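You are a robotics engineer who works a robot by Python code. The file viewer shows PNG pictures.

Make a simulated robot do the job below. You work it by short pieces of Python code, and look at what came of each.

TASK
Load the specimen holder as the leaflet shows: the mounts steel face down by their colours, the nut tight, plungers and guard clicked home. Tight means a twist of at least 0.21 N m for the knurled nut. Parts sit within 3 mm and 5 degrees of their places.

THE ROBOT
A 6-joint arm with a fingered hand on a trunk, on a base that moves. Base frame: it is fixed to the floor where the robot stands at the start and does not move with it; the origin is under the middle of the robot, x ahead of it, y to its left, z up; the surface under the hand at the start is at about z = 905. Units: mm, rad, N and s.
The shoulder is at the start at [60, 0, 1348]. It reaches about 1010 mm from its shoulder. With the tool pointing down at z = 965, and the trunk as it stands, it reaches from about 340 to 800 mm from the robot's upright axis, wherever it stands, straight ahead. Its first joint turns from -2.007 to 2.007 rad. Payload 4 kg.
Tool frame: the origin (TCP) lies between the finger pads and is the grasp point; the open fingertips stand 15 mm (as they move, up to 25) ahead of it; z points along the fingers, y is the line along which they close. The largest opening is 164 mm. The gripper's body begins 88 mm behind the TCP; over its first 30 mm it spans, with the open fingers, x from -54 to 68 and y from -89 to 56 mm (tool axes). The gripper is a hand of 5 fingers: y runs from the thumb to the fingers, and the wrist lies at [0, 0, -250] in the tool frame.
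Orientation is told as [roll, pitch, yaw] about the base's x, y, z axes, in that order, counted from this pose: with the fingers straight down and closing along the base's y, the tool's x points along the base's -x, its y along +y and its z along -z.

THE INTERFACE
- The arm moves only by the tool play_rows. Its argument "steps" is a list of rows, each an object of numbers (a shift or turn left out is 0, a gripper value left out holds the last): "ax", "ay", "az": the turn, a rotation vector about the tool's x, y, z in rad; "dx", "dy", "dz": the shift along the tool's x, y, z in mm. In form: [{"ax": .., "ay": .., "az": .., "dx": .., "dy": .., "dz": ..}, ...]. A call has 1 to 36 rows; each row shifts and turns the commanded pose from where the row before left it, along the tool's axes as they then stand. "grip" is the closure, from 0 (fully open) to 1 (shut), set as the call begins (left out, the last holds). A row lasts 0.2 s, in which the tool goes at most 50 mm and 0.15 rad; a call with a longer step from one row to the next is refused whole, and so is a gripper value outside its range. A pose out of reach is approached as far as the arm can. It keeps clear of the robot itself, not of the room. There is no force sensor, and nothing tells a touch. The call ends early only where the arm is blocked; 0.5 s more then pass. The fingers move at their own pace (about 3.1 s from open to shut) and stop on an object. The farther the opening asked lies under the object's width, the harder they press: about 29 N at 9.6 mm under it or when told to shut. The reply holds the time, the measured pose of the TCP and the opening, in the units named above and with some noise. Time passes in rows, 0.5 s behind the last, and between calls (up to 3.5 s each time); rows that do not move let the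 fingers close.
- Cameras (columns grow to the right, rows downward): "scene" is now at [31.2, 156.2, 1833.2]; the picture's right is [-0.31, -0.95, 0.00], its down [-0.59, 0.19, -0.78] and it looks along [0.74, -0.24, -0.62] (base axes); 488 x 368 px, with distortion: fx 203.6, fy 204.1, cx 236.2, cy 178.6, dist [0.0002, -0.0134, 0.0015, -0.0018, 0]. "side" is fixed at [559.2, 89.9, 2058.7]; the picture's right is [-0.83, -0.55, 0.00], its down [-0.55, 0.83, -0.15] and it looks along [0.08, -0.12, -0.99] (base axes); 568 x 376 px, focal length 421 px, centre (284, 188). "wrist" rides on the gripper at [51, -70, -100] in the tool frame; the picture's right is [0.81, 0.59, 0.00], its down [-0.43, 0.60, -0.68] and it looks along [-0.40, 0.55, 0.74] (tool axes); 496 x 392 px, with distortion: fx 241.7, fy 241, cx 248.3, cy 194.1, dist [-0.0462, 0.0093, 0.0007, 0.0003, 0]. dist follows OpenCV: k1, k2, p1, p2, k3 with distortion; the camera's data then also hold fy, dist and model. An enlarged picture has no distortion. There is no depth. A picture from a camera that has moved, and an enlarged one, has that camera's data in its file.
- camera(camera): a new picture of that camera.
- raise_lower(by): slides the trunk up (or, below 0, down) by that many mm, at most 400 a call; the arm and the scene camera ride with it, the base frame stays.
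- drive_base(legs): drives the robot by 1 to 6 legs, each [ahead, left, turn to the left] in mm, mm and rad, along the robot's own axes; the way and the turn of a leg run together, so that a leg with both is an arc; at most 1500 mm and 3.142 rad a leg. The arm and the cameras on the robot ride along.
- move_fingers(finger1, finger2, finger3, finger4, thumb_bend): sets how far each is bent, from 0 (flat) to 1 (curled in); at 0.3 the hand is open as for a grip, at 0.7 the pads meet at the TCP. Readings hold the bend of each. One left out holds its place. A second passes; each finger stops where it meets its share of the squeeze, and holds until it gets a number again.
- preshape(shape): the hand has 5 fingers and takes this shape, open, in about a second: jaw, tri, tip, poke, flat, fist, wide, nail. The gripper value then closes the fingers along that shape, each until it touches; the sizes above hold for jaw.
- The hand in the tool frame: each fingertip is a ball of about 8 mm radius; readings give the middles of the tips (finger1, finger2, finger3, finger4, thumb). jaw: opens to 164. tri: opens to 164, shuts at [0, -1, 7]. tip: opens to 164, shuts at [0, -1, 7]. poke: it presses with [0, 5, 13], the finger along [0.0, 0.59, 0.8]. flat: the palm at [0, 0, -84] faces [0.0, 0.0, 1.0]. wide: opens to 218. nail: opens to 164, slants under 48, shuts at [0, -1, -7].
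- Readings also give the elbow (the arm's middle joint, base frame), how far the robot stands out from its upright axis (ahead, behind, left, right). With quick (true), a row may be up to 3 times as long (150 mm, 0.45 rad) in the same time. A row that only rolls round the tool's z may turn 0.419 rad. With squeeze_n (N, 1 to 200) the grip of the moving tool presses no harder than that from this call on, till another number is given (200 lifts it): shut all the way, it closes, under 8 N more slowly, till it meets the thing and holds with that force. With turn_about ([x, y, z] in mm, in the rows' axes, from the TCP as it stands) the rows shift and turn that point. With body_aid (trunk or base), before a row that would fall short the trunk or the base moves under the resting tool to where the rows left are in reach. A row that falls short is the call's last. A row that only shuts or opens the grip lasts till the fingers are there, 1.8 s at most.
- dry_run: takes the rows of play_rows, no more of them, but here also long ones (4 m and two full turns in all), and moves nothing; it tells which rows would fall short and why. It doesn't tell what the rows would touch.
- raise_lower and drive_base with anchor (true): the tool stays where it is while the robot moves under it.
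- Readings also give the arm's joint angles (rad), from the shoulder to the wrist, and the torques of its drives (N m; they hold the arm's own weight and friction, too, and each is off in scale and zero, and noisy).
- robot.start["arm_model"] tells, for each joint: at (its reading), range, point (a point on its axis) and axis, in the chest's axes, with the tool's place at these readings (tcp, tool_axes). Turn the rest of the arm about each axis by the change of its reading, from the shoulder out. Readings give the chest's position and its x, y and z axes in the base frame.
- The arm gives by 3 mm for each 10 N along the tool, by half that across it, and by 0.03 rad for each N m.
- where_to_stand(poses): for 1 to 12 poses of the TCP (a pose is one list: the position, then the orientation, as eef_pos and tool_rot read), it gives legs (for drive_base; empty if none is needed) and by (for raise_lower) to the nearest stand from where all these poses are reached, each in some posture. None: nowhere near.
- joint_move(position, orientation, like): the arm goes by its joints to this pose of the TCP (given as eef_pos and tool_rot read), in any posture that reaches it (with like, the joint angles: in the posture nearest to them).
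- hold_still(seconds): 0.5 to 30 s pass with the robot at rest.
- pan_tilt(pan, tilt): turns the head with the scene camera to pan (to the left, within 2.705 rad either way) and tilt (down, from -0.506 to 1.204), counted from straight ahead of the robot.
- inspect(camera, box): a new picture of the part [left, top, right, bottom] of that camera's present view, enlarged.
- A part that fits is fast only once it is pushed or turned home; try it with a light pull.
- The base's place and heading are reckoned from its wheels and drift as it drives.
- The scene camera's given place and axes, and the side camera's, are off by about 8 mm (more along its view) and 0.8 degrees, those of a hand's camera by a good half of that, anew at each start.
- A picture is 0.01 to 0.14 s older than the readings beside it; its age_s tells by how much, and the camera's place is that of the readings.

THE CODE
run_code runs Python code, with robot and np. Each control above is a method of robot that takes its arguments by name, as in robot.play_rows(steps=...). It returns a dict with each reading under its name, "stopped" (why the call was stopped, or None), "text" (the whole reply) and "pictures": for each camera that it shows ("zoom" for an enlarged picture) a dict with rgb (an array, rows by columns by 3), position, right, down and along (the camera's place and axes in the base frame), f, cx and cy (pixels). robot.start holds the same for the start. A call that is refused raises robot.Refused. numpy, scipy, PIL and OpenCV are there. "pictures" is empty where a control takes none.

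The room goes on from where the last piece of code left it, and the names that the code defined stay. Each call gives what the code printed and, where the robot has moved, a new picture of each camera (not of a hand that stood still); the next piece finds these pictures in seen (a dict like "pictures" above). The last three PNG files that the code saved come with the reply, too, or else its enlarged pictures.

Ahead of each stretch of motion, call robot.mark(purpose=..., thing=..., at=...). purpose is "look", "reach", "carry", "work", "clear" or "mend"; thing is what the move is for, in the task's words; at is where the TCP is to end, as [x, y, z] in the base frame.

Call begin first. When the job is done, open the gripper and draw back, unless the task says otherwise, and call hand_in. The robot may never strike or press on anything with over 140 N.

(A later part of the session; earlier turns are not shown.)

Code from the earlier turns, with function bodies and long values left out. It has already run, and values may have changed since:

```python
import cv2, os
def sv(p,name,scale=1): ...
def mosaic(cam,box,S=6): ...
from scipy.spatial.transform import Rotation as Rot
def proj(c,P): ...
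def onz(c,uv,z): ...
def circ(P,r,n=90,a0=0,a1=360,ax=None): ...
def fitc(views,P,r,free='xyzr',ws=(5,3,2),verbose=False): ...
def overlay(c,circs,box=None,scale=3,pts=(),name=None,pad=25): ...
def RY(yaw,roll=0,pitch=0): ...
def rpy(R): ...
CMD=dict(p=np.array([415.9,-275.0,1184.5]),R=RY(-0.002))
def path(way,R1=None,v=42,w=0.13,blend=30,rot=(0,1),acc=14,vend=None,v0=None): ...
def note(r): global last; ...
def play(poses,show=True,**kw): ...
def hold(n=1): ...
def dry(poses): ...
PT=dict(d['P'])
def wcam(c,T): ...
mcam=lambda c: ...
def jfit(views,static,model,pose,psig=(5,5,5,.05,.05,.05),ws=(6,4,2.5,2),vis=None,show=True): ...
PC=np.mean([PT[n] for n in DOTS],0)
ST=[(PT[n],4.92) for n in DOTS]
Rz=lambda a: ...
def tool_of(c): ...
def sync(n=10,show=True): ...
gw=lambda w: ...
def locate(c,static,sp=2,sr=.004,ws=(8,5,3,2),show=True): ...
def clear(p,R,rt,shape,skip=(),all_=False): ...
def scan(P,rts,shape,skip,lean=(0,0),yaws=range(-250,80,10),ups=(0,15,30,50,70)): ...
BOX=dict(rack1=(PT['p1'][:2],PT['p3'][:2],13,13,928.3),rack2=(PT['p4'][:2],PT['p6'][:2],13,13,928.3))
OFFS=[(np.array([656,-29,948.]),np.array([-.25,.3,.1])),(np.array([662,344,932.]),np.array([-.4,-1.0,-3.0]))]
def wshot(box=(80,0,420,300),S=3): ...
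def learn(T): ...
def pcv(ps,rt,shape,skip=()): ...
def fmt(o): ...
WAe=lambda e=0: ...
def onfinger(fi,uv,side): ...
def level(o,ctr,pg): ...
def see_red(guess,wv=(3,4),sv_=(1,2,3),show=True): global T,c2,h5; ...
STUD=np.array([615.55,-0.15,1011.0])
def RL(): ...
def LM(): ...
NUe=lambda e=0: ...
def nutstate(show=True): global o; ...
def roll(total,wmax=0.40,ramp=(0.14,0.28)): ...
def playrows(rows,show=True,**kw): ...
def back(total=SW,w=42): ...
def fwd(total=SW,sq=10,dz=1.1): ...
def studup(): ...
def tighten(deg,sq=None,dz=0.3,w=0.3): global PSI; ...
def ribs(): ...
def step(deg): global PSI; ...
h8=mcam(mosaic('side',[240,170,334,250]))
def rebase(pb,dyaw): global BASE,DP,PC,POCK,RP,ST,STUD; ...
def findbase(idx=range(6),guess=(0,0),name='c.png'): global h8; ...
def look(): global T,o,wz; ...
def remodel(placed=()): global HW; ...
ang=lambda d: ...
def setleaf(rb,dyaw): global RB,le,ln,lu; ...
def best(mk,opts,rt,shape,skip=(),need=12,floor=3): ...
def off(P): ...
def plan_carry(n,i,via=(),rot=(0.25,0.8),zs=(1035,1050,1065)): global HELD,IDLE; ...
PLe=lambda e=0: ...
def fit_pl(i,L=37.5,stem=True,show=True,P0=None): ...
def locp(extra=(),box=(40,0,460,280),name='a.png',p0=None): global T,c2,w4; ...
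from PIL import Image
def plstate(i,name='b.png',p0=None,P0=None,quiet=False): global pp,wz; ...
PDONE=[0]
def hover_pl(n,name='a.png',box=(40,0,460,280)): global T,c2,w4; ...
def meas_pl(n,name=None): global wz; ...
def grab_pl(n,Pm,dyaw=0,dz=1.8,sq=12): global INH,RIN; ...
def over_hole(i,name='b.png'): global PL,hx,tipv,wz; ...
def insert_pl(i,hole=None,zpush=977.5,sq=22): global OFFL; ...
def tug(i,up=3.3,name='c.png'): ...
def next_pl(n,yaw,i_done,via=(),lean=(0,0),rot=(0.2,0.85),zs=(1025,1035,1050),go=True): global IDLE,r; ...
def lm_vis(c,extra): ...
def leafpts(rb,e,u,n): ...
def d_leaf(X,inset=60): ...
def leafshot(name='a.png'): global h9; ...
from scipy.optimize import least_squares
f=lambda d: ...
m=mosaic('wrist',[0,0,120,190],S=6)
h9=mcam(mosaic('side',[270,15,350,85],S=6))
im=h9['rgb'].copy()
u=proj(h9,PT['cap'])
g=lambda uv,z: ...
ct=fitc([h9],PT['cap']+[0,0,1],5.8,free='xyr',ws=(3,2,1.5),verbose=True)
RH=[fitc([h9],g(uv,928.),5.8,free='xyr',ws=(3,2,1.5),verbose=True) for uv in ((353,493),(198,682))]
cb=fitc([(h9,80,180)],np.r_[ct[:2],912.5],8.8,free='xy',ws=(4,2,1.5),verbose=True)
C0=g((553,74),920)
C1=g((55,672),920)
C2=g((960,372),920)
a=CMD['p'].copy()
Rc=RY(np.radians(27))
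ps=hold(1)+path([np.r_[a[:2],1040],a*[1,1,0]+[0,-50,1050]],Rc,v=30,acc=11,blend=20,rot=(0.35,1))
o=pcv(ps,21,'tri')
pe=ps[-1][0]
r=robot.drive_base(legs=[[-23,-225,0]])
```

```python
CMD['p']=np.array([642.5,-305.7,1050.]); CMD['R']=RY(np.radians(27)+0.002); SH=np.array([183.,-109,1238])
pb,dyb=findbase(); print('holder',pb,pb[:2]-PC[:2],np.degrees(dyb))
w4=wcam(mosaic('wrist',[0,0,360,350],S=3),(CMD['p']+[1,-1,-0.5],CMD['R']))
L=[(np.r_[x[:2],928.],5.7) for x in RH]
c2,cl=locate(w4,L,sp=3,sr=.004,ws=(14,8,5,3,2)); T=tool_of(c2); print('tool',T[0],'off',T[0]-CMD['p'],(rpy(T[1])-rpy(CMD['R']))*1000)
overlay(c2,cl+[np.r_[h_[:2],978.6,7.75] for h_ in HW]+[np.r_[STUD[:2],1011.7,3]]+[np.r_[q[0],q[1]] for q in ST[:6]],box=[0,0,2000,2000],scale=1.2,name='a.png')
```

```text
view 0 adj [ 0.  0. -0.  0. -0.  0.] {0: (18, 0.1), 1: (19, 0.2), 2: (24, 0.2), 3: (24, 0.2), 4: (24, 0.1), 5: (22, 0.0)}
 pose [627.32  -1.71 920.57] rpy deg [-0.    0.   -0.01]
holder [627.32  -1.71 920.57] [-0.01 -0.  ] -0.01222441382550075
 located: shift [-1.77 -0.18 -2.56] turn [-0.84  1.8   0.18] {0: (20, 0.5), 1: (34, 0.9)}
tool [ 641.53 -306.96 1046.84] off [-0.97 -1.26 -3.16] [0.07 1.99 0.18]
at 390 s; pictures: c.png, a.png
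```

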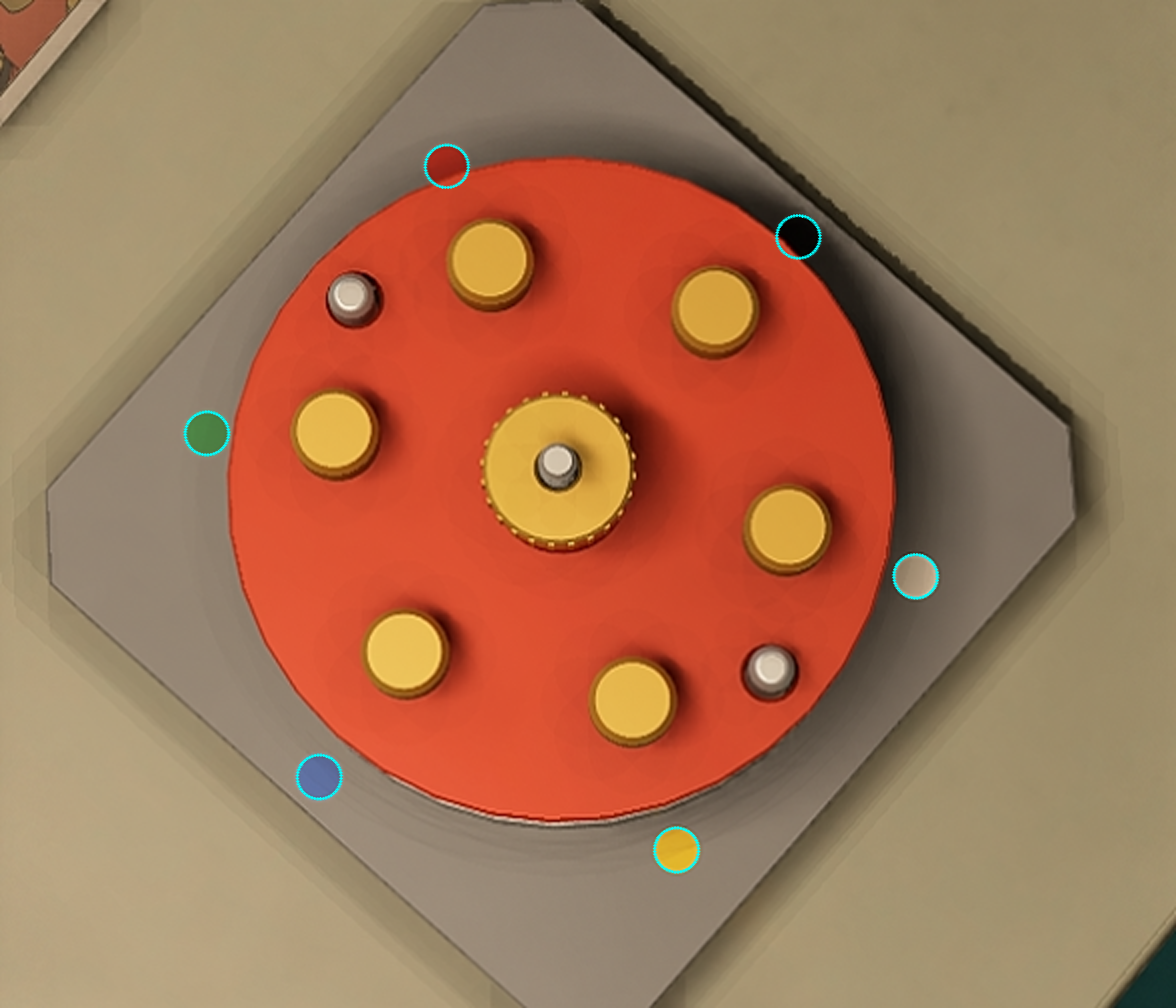

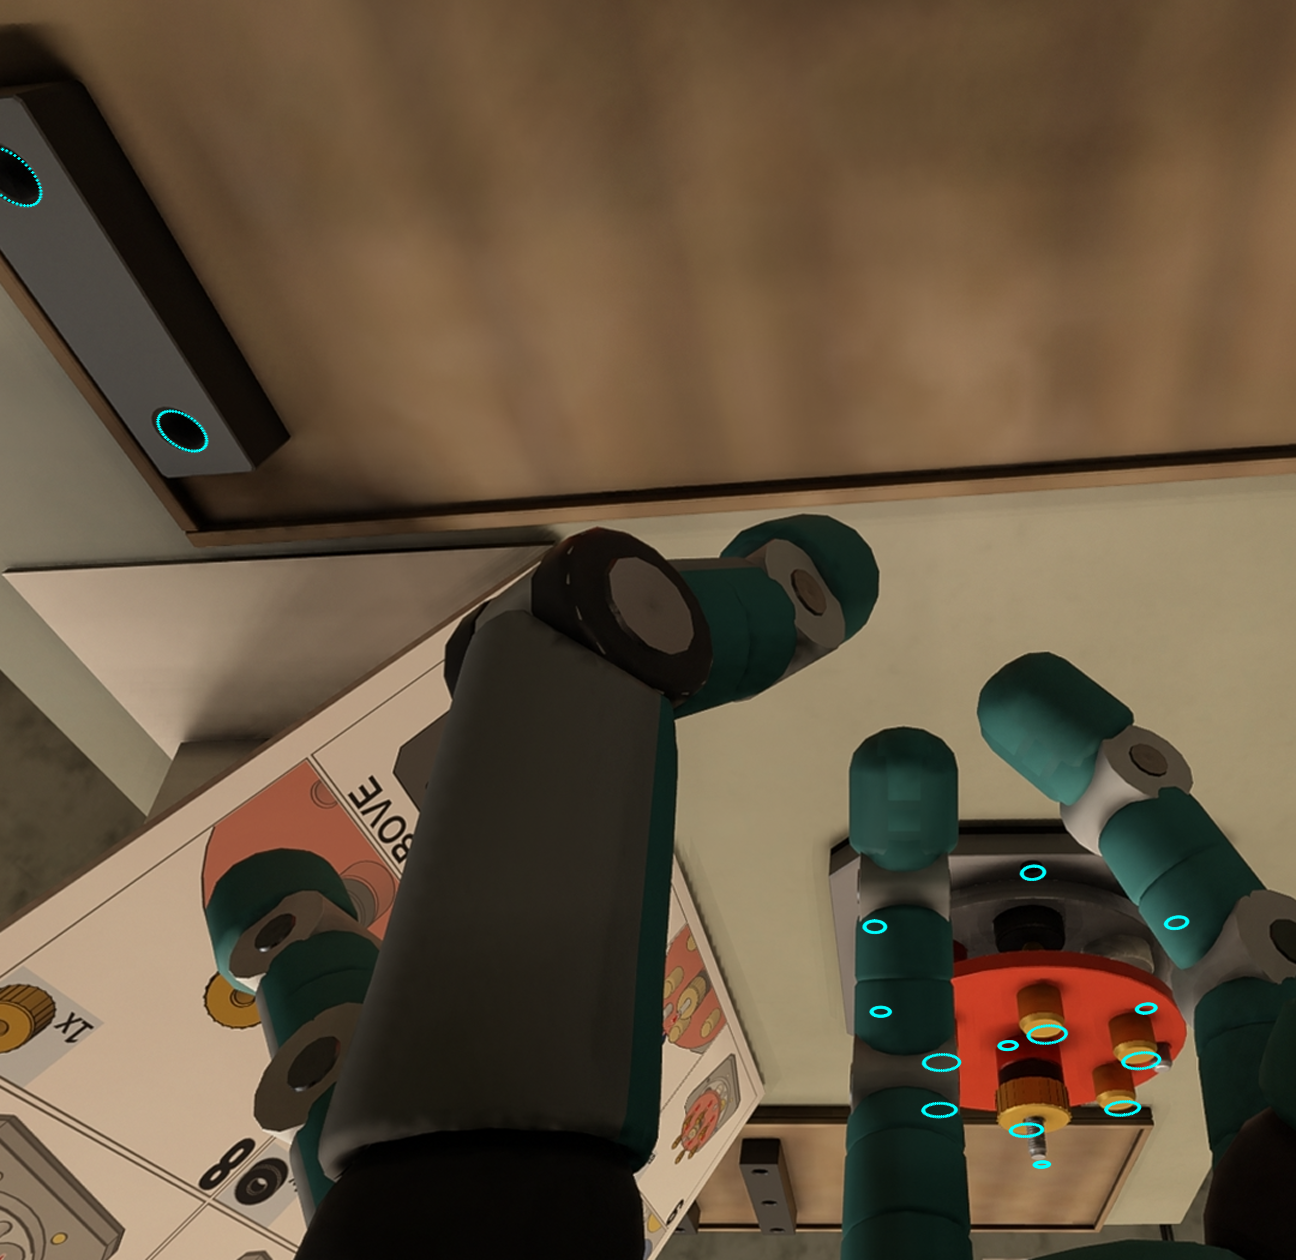

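```python
HT=[fitc([h8],np.r_[h_[:2],978.6],7.75,free='xy',ws=(6,4,2)) for h_ in HW]; print(np.array(HT)[:,:2]-np.array(HW)[:,:2], np.mean(HT,0))
sx=fitc([h8],np.r_[STUD[:2],1011.7],2.9,free='xyr',ws=(3,2,1.5)); nx=fitc([h8],np.r_[STUD[:2],996.9],15.2,free='xyr',ws=(3,2,1.5)); print('stud',sx,'nut',nx)
L=[(np.r_[x[:2],928.],5.7) for x in RH]+[(HT[i][:3],7.75) for i in (4,3,2)]+[(ST[1][0],ST[1][1])]
c2,cl=locate(w4,L,sp=3,sr=.004,ws=(8,5,3,2)); T=tool_of(c2); print('tool',T[0],'off',T[0]-CMD['p'],(rpy(T[1])-rpy(CMD['R']))*1000)
overlay(c2,cl,box=[0,0,2000,2000],scale=1.2,name='a.png')
```

```text
[[ 1.26 -0.67]
 [ 1.41 -0.53]
 [ 1.44 -0.24]
 [ 1.21 -0.07]
 [ 0.95 -0.38]
 [ 1.02 -0.61]] [627.04  -1.63 978.6    7.75]
stud [ 627.5    -1.54 1011.7     2.93] nut [627.48  -1.55 996.9   15.16]
 located: shift [-4.37  0.44 -0.48] turn [-0.37 -0.31 -3.91] {0: (20, 0.7), 1: (28, 0.5), 2: (35, 0.4), 3: (36, 0.4), 4: (36, 0.3), 5: (36, 0.9)}
tool [ 639.54 -306.35 1048.99] off [-2.96 -0.65 -1.01] [-0.47 -0.1  -3.91]
at 390 s; pictures: a.png
```

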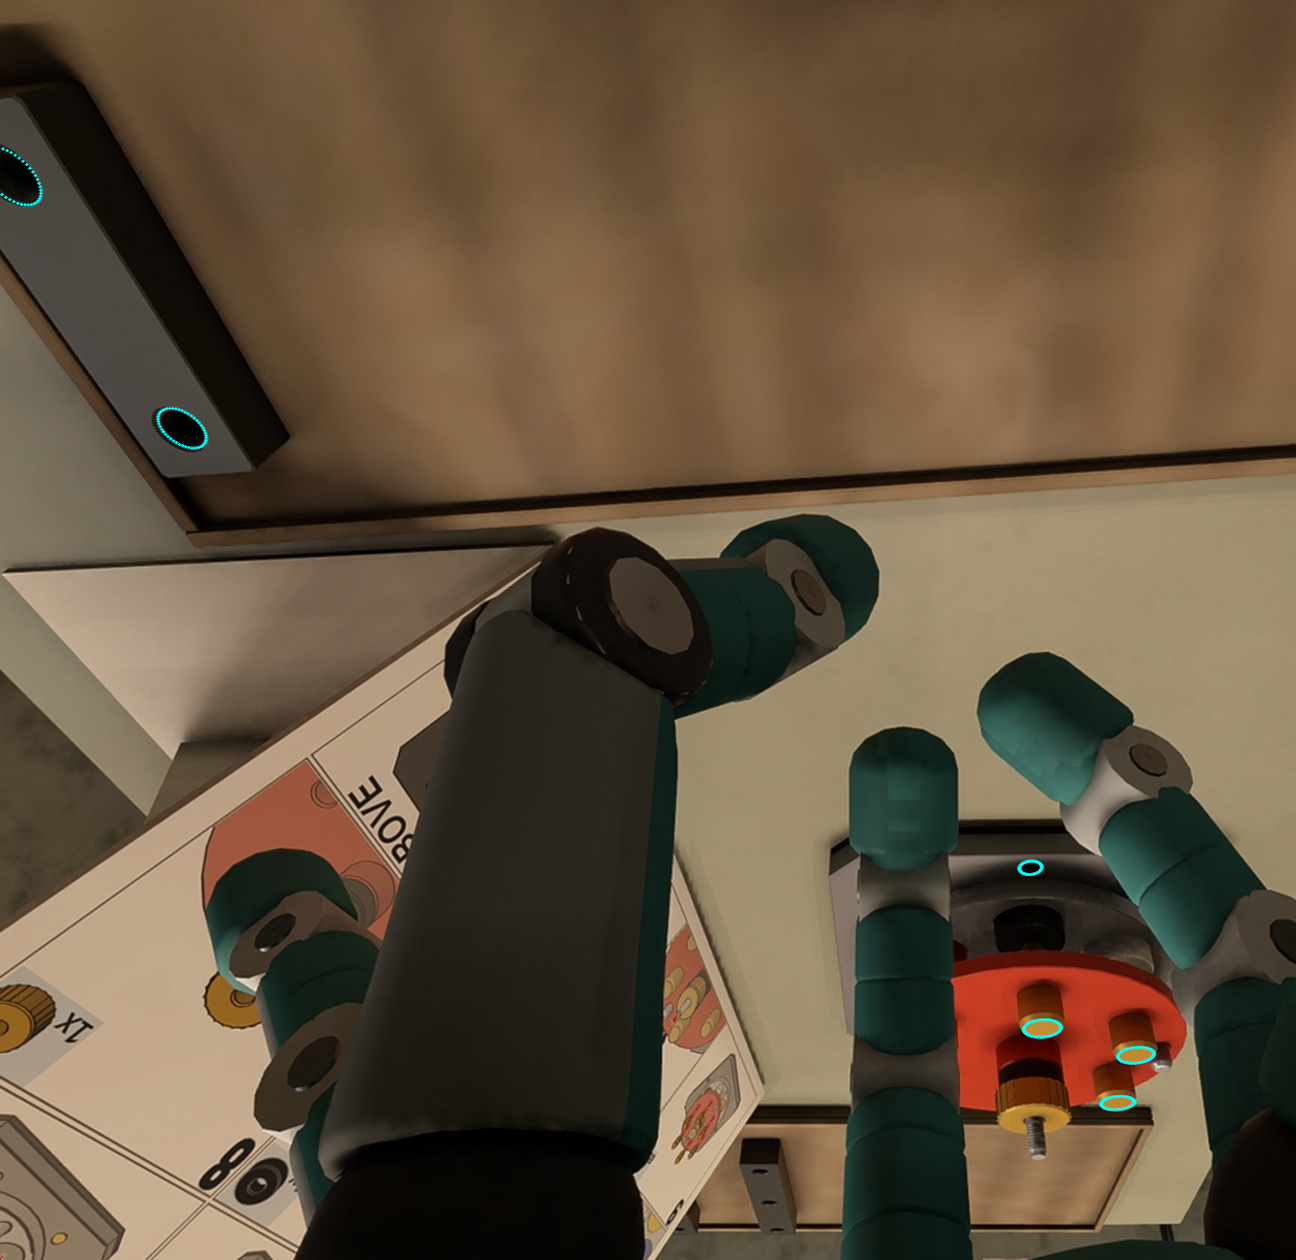

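```python
CMD['p']=T[0].copy(); CMD['R']=Rz(-0.0039)@CMD['R']; OFFS[:]=[(T[0].copy(),np.zeros(3))]
PT['cap']=np.array([819.8,-461.9,928.8]); Rg=RY(np.radians(27)); IDLE=[118]
INC=np.array([-1.0,0.8,3.0])
tg=PT['cap']-Rg@INC+[0,0,27]
ps=path([tg+[-25,8,45],tg],Rg,v=44,acc=11,blend=40)
o=pcv(ps,21,'tri'); print(len(ps),fmt(o)); t_=dry(ps); print(t_[:50]); assert 'every row' in t_ and min(v for v,n in o)>10
robot.mark(purpose='reach',thing='guard',at=tg.tolist())
r=play(ps,grip=gw(27))
w4=wshot(box=(60,0,440,300))
overlay(w4,[np.r_[x[:2],928.,5.7] for x in RH]+[np.r_[PT['cap'],5.8],np.r_[PT['cap'][:2],912.5,8.8]],pts=[C0],box=[0,0,2000,2000],scale=1.2,name='a.png')
```

```text
10 65 58 56 59 79 81 62 45 31 25
every row is in reach
fingertips at the last pose,
t 392.1 stopped None pos [824.3, -456.4, 958.1] cmd [ 819.3 -463.1  958.8] rot [-0.001, -0.002, 0.482] cmdrot [0.0, 0.0, 0.471] w 26.8 q [0.506, 1.182, 0.0, 0.799, 0.003, 1.157, -2.555] tq [-0.52, -30.06, 0.79, -7.71, -0.1, -0.15, 0.03]
at 392 s; pictures: scene, wrist, side, a.png
```

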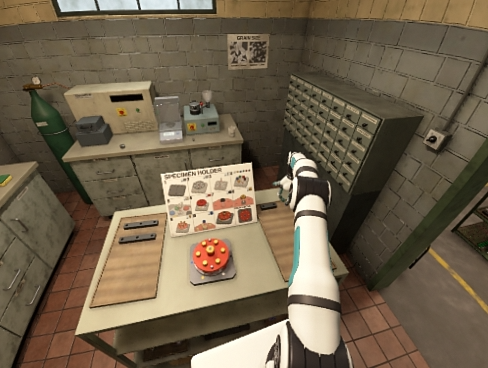

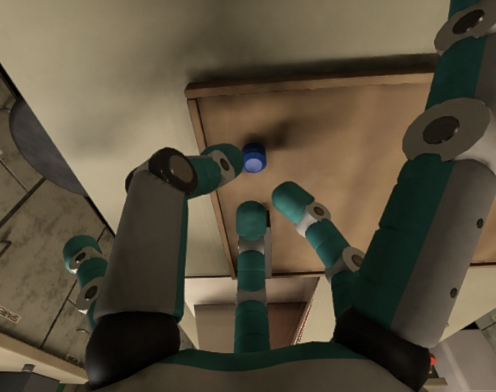

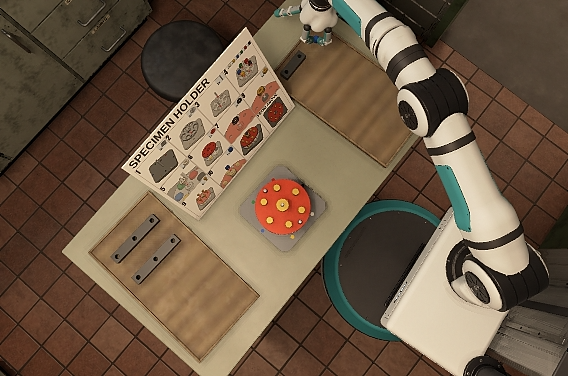

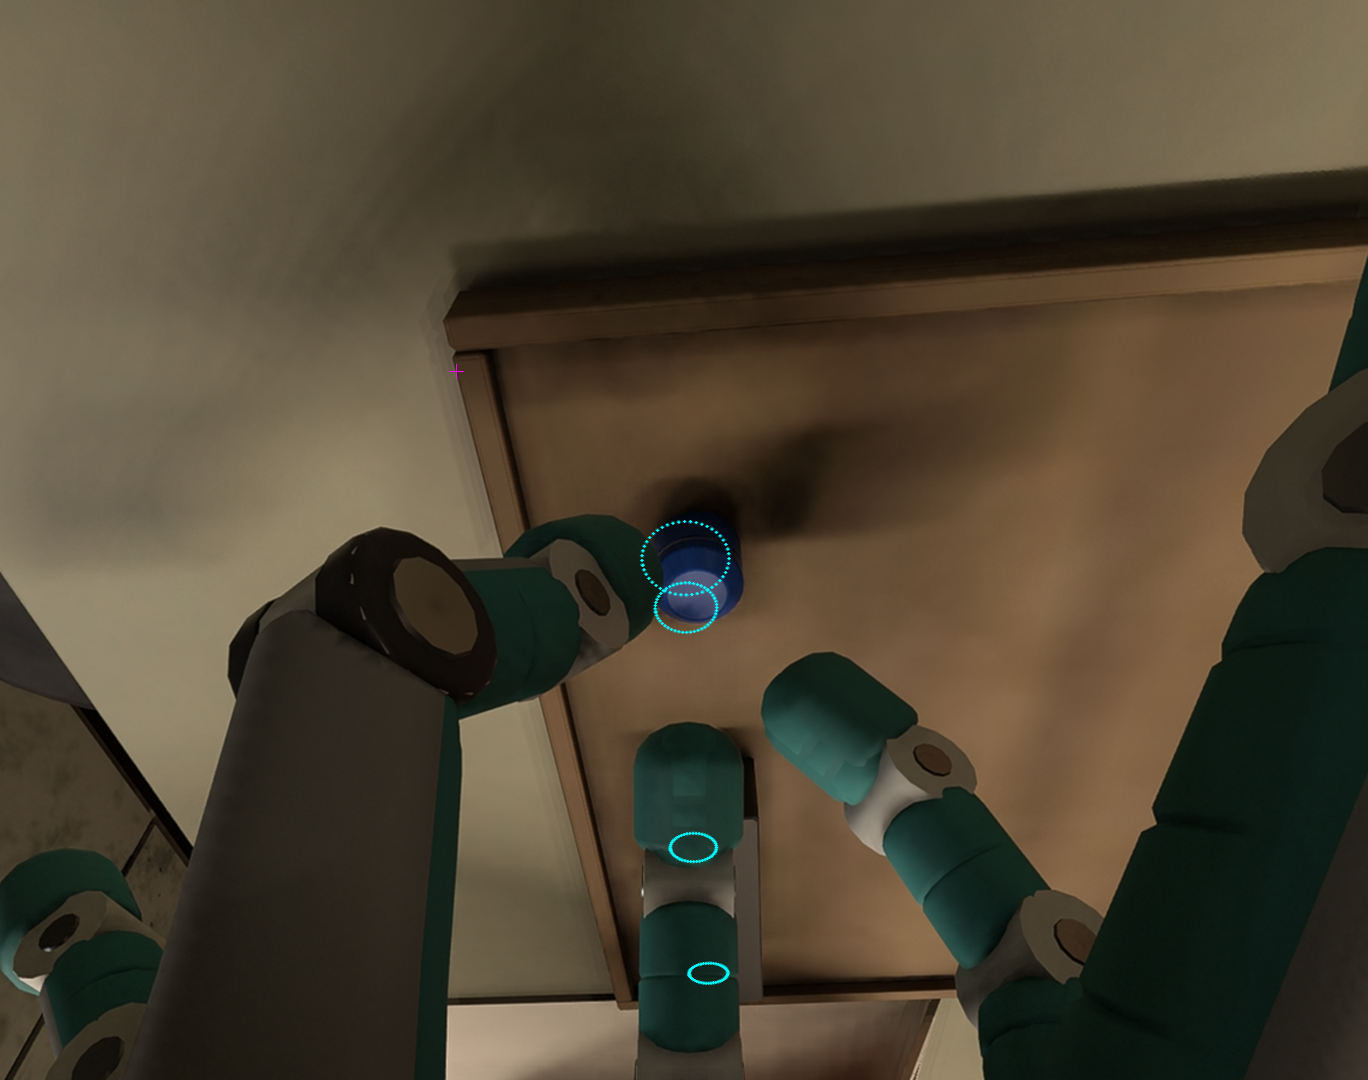

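```python
wz=wcam(mosaic('wrist',[215,125,295,285],S=6),(CMD['p'],CMD['R']))
im=(np.clip((wz['rgb']/255.)**0.6,0,1)*255).astype(np.uint8); sv(cv2.resize(im,None,fx=1.5,fy=1.5,interpolation=cv2.INTER_CUBIC),'a.png')
im=(np.clip((h9['rgb']/255.)**0.7,0,1)*255).astype(np.uint8); sv(cv2.resize(im,None,fx=3,fy=3,interpolation=cv2.INTER_CUBIC),'b.png')
```

```text
at 392 s; pictures: a.png, b.png
```

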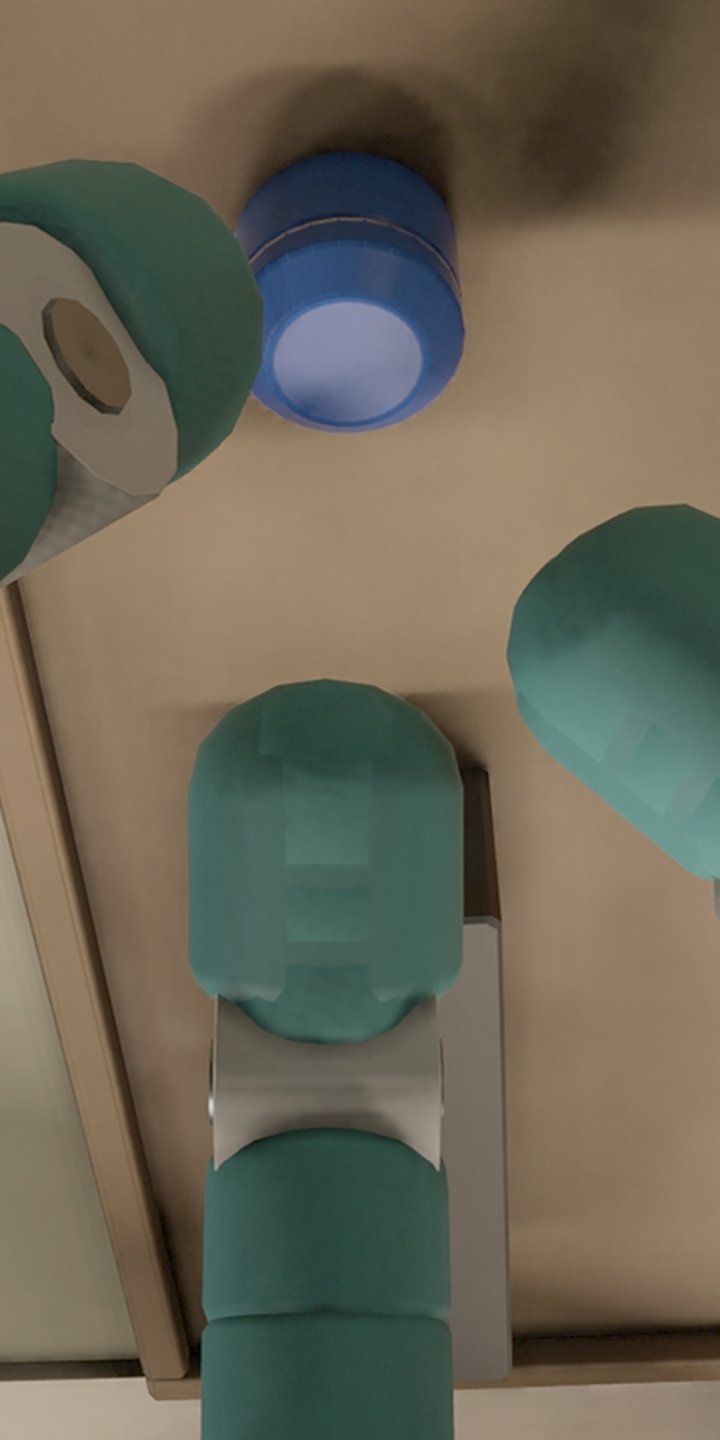

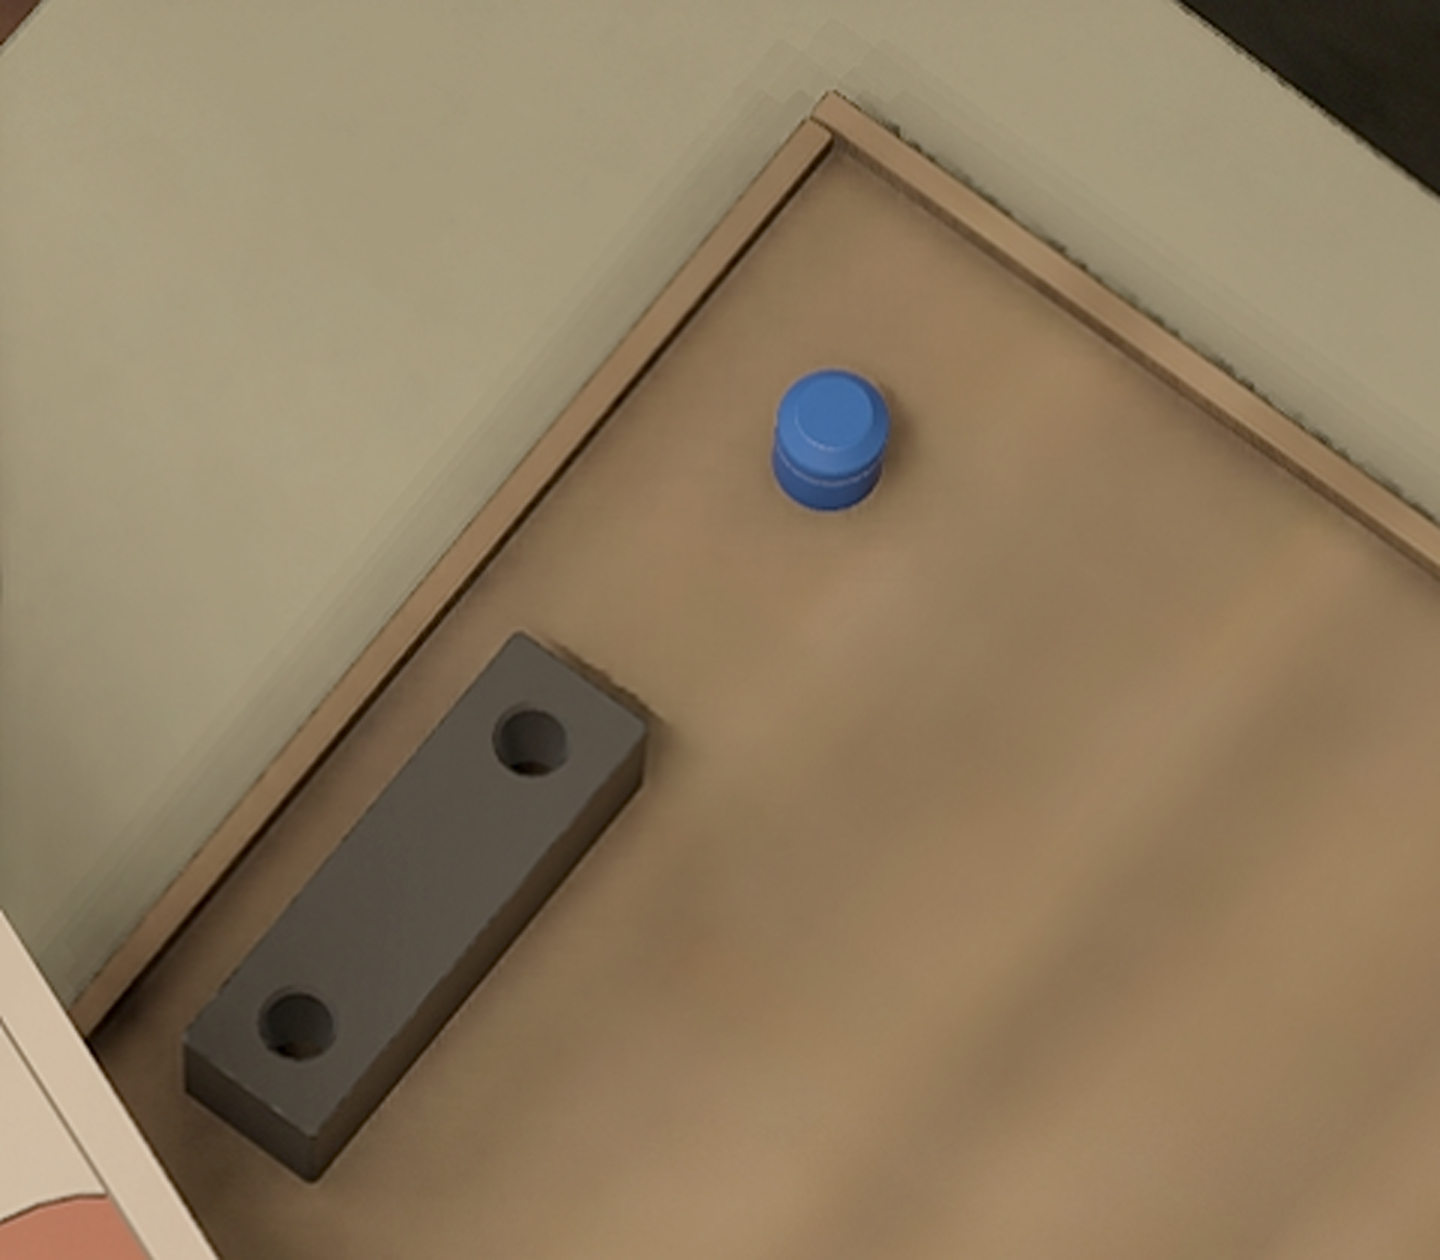

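```python
def camd(c,x):
    o={k:v for k,v in c.items() if k!='_f'}; Q=Rot.from_rotvec(x[3:6]).as_matrix(); o['position']=c['position']+x[:3]
    for k in ('right','down','along'): o[k]=Q@c[k]
    return o
gs=lambda uv,z: onz(h9,np.array(uv,float)/3,z)
def f(x):
    c=camd(wz,x); c4=camd(w4,x); zc,zw,zr,zf=x[6:10]; e=[]
    for uw,us,z in [((348,361),(834,411),zc),((499,920),(647,724),zr),((488,770),(645,781),zf),((512,1376),(314,1138),zr)]:
        e+=list((proj(c,gs(us,z))-np.array(uw)/1.5)/2.5)
    e+=list((proj(c4,gs((835,91),zw))-np.array([444,320])/1.2)/1.5); e+=list((proj(c4,gs((833,138),zw))-np.array([494,350])/1.2)/2.5)
    top=gs((834,411),zc); e+=list((top[:2]-onz(h9,proj(h9,cb[:3]),zf)[:2])/0.25)
    U=proj(c,circ(np.r_[top[:2],zf],8.8,72)); e.append((U[:,1].min()-153/1.5)/1.5)
    return np.r_[e,x[3:6]/0.002,(zf-912.5)/0.1,(zr-928)/0.7,x[:3]/4]
so=least_squares(f,np.r_[0,0,0,0,0,0,928.8,919,928,912.5]); x=so.x; print(x.round(3)); print(so.fun.round(1)); print('sd',np.sqrt(np.diag(np.linalg.inv(so.jac.T@so.jac))).round(2))
wz2=camd(wz,x); T=tool_of(wz2); CT=gs((834,411),x[6]); print('tool',T[0],'off',T[0]-CMD['p'],'cap top',CT)
ca=261; Z=lambda z: CT-[0,0,z]
ft=fitc([wz2],CT,5.8,free='xyr',ws=(4,2)); print('top face',ft)
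for nm,z,a0,a1 in [('shoulder',4.5,ca-70,ca+70),('groove',8.0,ca-60,ca+60),('bottom',16,ca-40,ca+60)]:
    print(nm,fitc([(wz2,a0,a1)],np.r_[ft[:2],CT[2]-z],8.8,free='zr',ws=(6,3,2))-[0,0,CT[2],0])
```

```text
[  2.66   2.2   -1.07   0.     0.     0.   927.63 916.45 930.42 912.45]
[-0.5  0.5 -1.3 -1.8  1.3  0.9  1.4  0.2  1.3 -1.3 -2.9  2.4  0.1 -0.6 -0.   0.   0.   0.9 -0.5  3.5  0.7  0.5 -0.3]
sd [0.39 0.57 0.81 0.   0.   0.   0.33 0.53 0.38 0.1 ]
tool [ 821.76 -460.84  957.73] off [ 2.48  2.23 -1.07] cap top [ 819.84 -462.11  927.63]
top face [ 819.77 -462.16  927.63    5.49]
shoulder [ 819.77 -462.16   -5.84    8.96]
groove [ 819.77 -462.16   -5.93    8.91]
bottom [ 819.77 -462.16  -14.87    8.98]
at 392 s; pictures: none, as the robot has not moved
```

```python
def f2(x):
    e=f(x); e[-4]=(x[8]-931)/4; return e
so=least_squares(f2,x); x=so.x; print(x.round(3)); print(so.fun.round(1)); print('sd',np.sqrt(np.diag(np.linalg.inv(so.jac.T@so.jac))).round(2))
wz2=camd(wz,x); T=tool_of(wz2); CT=gs((834,411),x[6]); print('tool',T[0],'off',T[0]-CMD['p'],'cap top',CT)
ft=fitc([wz2],CT,5.6,free='xyr',ws=(4,2)); print('top face',ft)
wz2['rgb']=(np.clip((wz['rgb']/255.)**0.6,0,1)*255).astype(np.uint8)
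rings=[ft,np.r_[ft[:2],CT[2]-3.3,8.85],np.r_[ft[:2],CT[2]-6,8.85],np.r_[ft[:2],912.5,8.85]]
overlay(wz2,rings,scale=4,name='a.png')
```

```text
[  2.38   1.49   0.25   0.     0.     0.   927.84 916.14 931.45 912.5 ]
[-0.9  0.4 -1.  -0.5  0.6 -0.4  1.6  0.5  1.8 -1.3 -2.8  2.2 -0.  -0.3  0.   0.2  0.   0.7 -0.   0.1  0.6  0.4  0.1]
sd [0.4  0.61 0.88 0.   0.   0.   0.33 0.54 0.46 0.1 ]
tool [ 821.5  -461.52  959.09] off [2.23 1.55 0.29] cap top [ 819.79 -462.01  927.84]
top face [ 819.61 -461.99  927.84    5.54]
at 392 s; pictures: a.png
```

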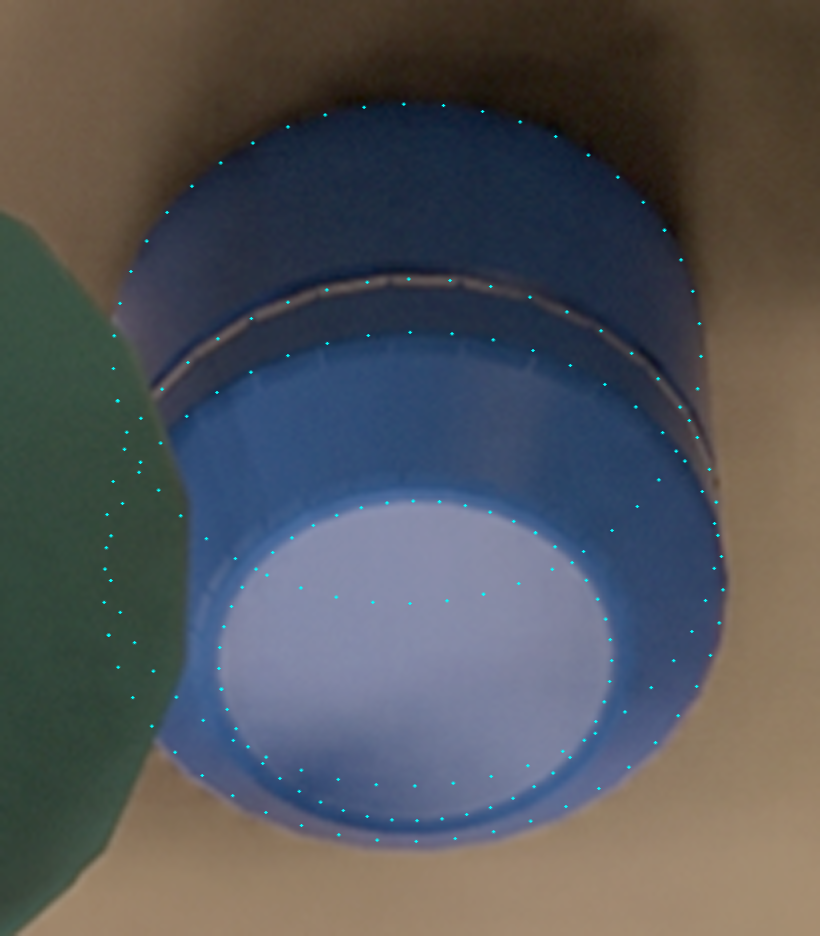

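```python
BOX['wallr']=(C0[:2]+[1,-2],C1[:2]+[1,-2],3,3,916.5); BOX['walls']=(C0[:2]+[1,-2],C0[:2]+(C2-C0)[:2]*3+[1,-2],3,3,916.5); BOX['rack']=(RH[0][:2],RH[1][:2],14.5,15,931.5)
OFFS[:]=[(np.array([639.5,-306.3,1049.]),np.array([1.5,1.0,0.8]))]; learn(T)
CT=np.array([819.65,-462.0,927.8]); INC=np.array([-1.0,0.8,2.2]); Rg=CMD['R']
tg=CT-Rg@INC-(T[0]-CMD['p']); print(tg)
ps=path([tg+[0,0,16],tg],Rg,v=10,acc=5,blend=6); IDLE=[118,104,92]; print(fmt(pcv(ps,20.5,'tri')),fmt(pcv(ps,15,'tri')))
robot.mark(purpose='reach',thing='guard',at=(CT+[0,0,2.2]).tolist())
r=play(ps); assert r['stopped'] is None
r=play(hold(1),grip=1.0,squeeze_n=9); print(r['fingertips'])
def capfit(c,P0,R0=np.eye(3),zs=1.0,name=None,gamma=0.6,sc=3,bottom=True):
    c=dict(c); c.pop('_f',None); c['rgb']=(np.clip((c['rgb']/255.)**gamma,0,1)*255).astype(np.uint8)
    ca=np.degrees(np.arctan2(*(c['position']-P0)[1::-1])); Z=lambda z: np.array([0,0,-z])
    M=[(Z(0),5.55,ca-180,ca+180),(Z(3.3),8.9,ca-110,ca+0),(Z(6.0),8.85,ca-80,ca+0)]+([(Z(15.3),8.85,ca-85,ca-15)] if bottom else [])
    x=fitc([c],P0,5.55,free='xy',ws=(14,8,4))
    cs,p_,R_,cl=jfit([(c,1e-3,1e-5)],[],M,(x[:3],R0),psig=(2,2,zs,.05,.05,1e-4),ws=(7,5,3,2),show=False)
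    if name: overlay(c,cl,scale=sc,pad=40,name=name)
    return p_,R_,cl
T=(CMD['p']+off(CMD['p']),CMD['R']); wz=wcam(mosaic('wrist',[200,110,310,230],S=6),T)
p_,R_,cl=capfit(wz,T[0]+T[1]@INC,name='b.png'); print('rel tool',T[1].T@(p_-T[0]),'tilt',np.degrees(R_[:2,2]))
```

```text
[ 816.89 -464.72  929.71]
27 22 17 13 11 29 24 19 16 14
t 393.8 stopped None pos [822.4, -458.1, 929.1] cmd [ 816.9 -464.7  929.7] rot [-0.001, -0.002, 0.482] cmdrot [0.0, 0.0, 0.471] w 26.8 q [0.51, 1.227, 0.0, 0.791, 0.003, 1.121, -2.559] tq [-0.86, -30.59, 0.76, -7.62, -0.13, -0.14, 0.14]
t 394.9 stopped None pos [822.5, -458.2, 929.2] cmd [ 816.9 -464.7  929.7] rot [-0.001, -0.002, 0.482] cmdrot [0.0, 0.0, 0.471] w 12.2 q [0.51, 1.229, 0.0, 0.789, 0.003, 1.122, -2.559] tq [-0.72, -29.76, 0.68, -7.61, -0.16, -0.16, 0.12]
[[110.3, -36.7, -8.9], [9.4, 11.7, 6.8], [-8.2, 11.2, 6.9], [-110.3, -35.9, -8.9], [-0.4, -13.4, 7.1]]
rel tool [ 0.81 -0.38  1.87] tilt [ 0.62 -0.74]
at 395 s; pictures: scene, wrist, side, b.png
```

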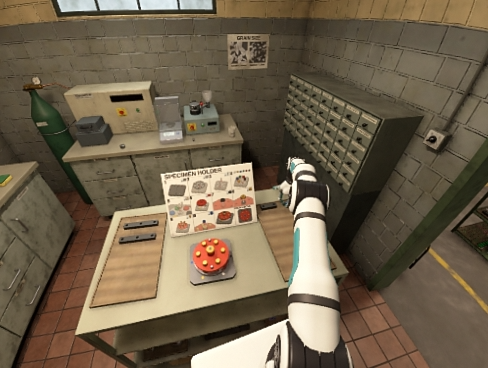

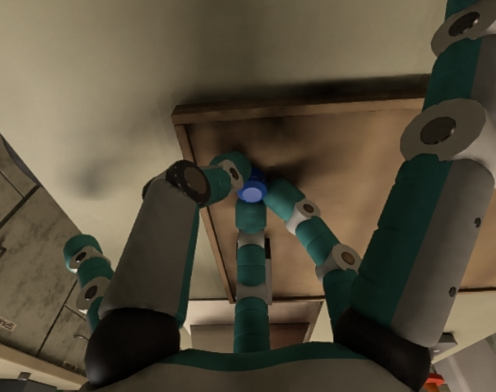

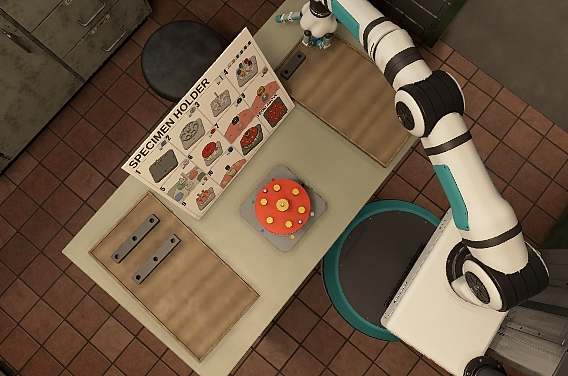

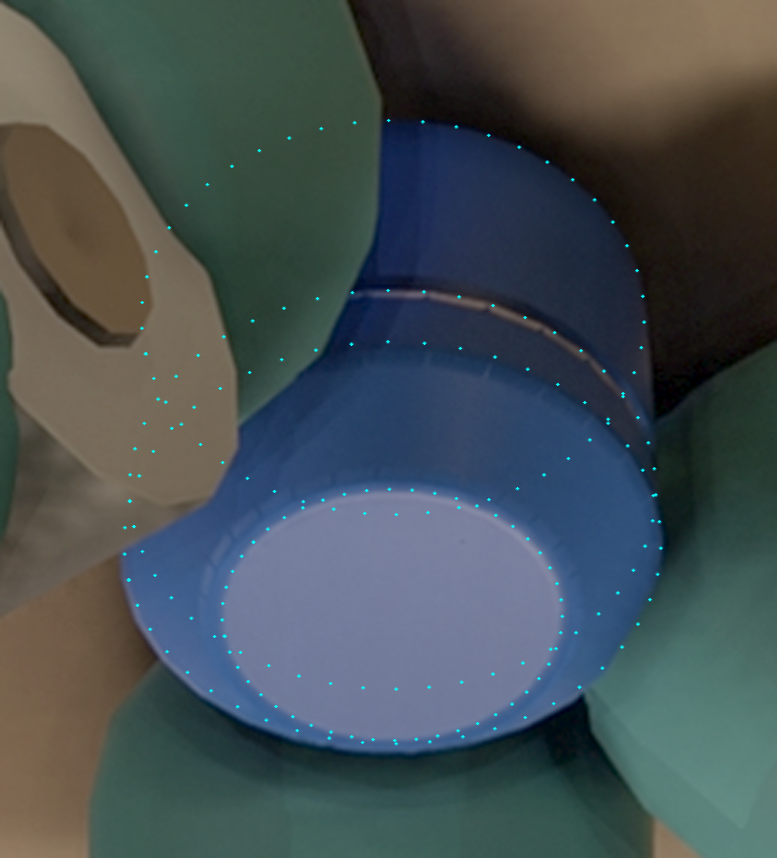

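```python
INC=T[1].T@(p_-T[0]); STUD=np.array([627.4,-1.6,STUD[2]]); a=CMD['p'].copy()
tgt=np.r_[STUD[:2],1011.7+19+15.3]-CMD['R']@INC; tg=tgt-np.array([1.5,1.0,0.8])
IDLE=[118,104,92]
ps=path([a+[0,0,55],[665,-335,1050],tg+[0,-60,14],tg],CMD['R'],v=46,acc=10,blend=45)
o=pcv(ps,15,'tri'); print(len(ps),fmt(o)); t_=dry(ps); print(t_[:40]); assert 'every row' in t_ and min(v for v,n in o)>8 and min([v for v,n in o if n=='leaf']+[99])>25
robot.mark(purpose='carry',thing='guard',at=(tgt-[0,0,28]).tolist())
r=play(ps,squeeze_n=12); print(r['fingertips'])
OFFS.append((tgt.copy(),np.array([1.5,1.0,0.8])))
w4=wshot(box=(100,40,420,280))
overlay(w4,[np.r_[x_[:3],7.75] for x_ in HT]+[np.r_[STUD[:2],1011.7,2.9],np.r_[STUD[:2],996.9,15.2]]+[np.r_[q[0],q[1]] for q in ST[:6]],box=[0,0,2000,2000],scale=1.4,name='a.png')
```

```text
17 15 22 36 48 62 71 59 49 49 59 68 78 64 39 25 22 22
every row is in reach
fingertips at the 
t 399.5 stopped None pos [626.6, 1.6, 1046.6] cmd [ 626.4   -1.9 1047.1] rot [-0.002, -0.002, 0.482] cmdrot [0.0, 0.0, 0.471] w 12.5 q [-0.236, 0.312, 0.0, 2.063, 0.0, 0.761, -1.813] tq [-0.88, -16.73, 0.84, -6.44, -0.18, -0.06, 0.15]
[[88.5, -29.2, 4.4], [7.0, 11.0, 5.0], [-6.7, 10.2, 6.3], [-89.1, -29.1, 5.5], [0.0, -13.0, 5.3]]
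at 399 s; pictures: scene, wrist, side, a.png
```

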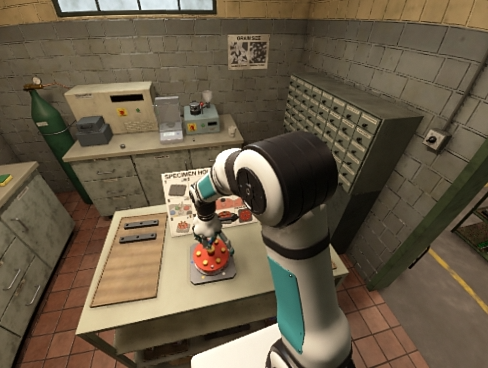

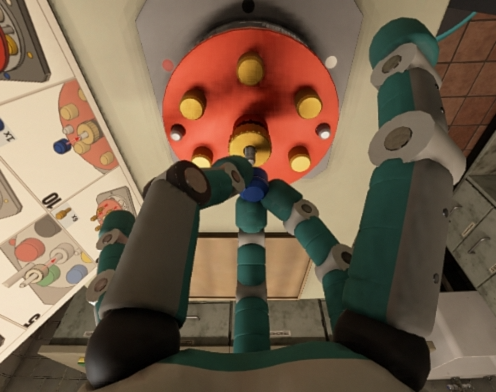

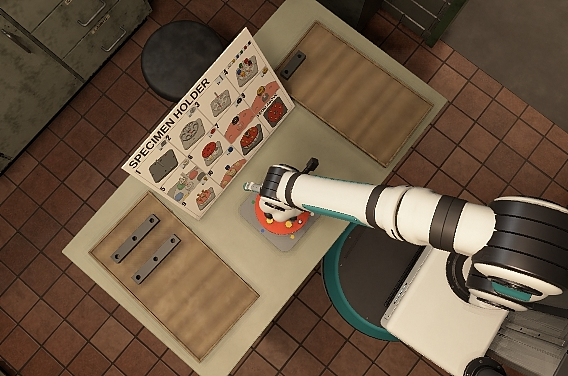

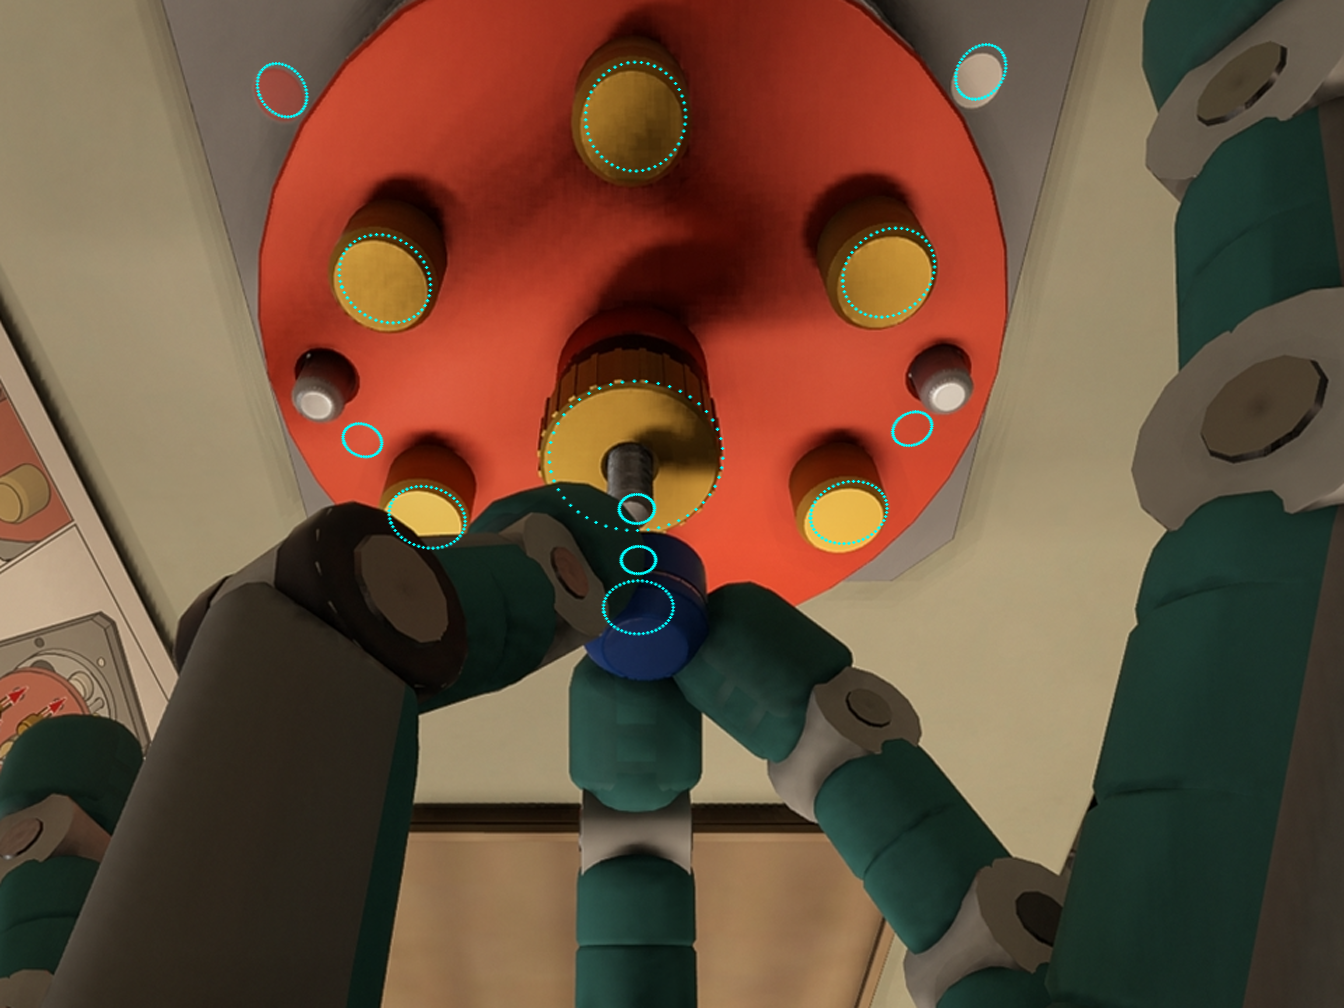

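```python
def locs(p0=None,name='a.png',ws=(10,6,3,2),idx=(2,3,4,5),nut=True):
    global w4,c2,T
    w4=wshot(box=(100,0,420,280))
    if p0 is not None: w4=wcam(w4,(np.array(p0,float),CMD['R']))
    H,W=w4['rgb'].shape[:2]; inview=lambda P:(lambda u:25<u[0]<W-25 and 25<u[1]<H-25)(proj(w4,P))
    L=[(HT[i][:3],7.75) for i in idx if inview(HT[i][:3])]+[(np.array(ST[k][0]),ST[k][1]) for k in (0,1,2) if inview(ST[k][0])]+([(np.r_[nx[:2],996.9],15.16,170,380)] if nut else [])
    c2,cl=locate(w4,L,sp=1.5,sr=.002,ws=ws); T=tool_of(c2); print('tool',T[0],'off',T[0]-CMD['p'],(rpy(T[1])-rpy(CMD['R']))*1000)
    if name: overlay(c2,cl+[np.r_[sx[:2],1011.7,2.9]],box=[100,0,800,700],scale=1.6,name=name)
locs()
wz=wcam(mosaic('wrist',[200,110,310,230],S=6),T)
p_,R_,cl=capfit(wz,T[0]+T[1]@INC); mouth=p_-R_[:,2]*15.3
print('top',p_,'rel tool',T[1].T@(p_-T[0]),'tilt',np.degrees(R_[:2,2]),'mouth',mouth,'mouth-stud',mouth-np.r_[sx[:2],1011.7])
c=dict(wz); c['rgb']=(np.clip((c['rgb']/255.)**0.6,0,1)*255).astype(np.uint8)
overlay(c,cl+[np.r_[sx[:2],1011.7,2.9],np.r_[sx[:2],996.9,4.0]],scale=3,pad=40,name='b.png')
```

```text
located: shift [-0.85 -0.46 -0.53] turn [-2.37 -1.4   4.49] {0: (36, 0.8), 1: (36, 1.1), 2: (35, 1.1), 3: (36, 0.9), 4: (34, 0.1), 5: (36, 0.3), 6: (28, 0.2)}
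tool [ 626.8    -1.54 1047.14] off [0.36 0.36 0.06] [-2.75 -0.17  4.49]
top [ 625.09   -5.77 1048.98] rel tool [ 3.47 -2.98 -1.83] tilt [ 1.38 -1.76] mouth [ 624.72   -5.3  1033.69] mouth-stud [-2.79 -3.76 21.99]
at 399 s; pictures: a.png, b.png
```

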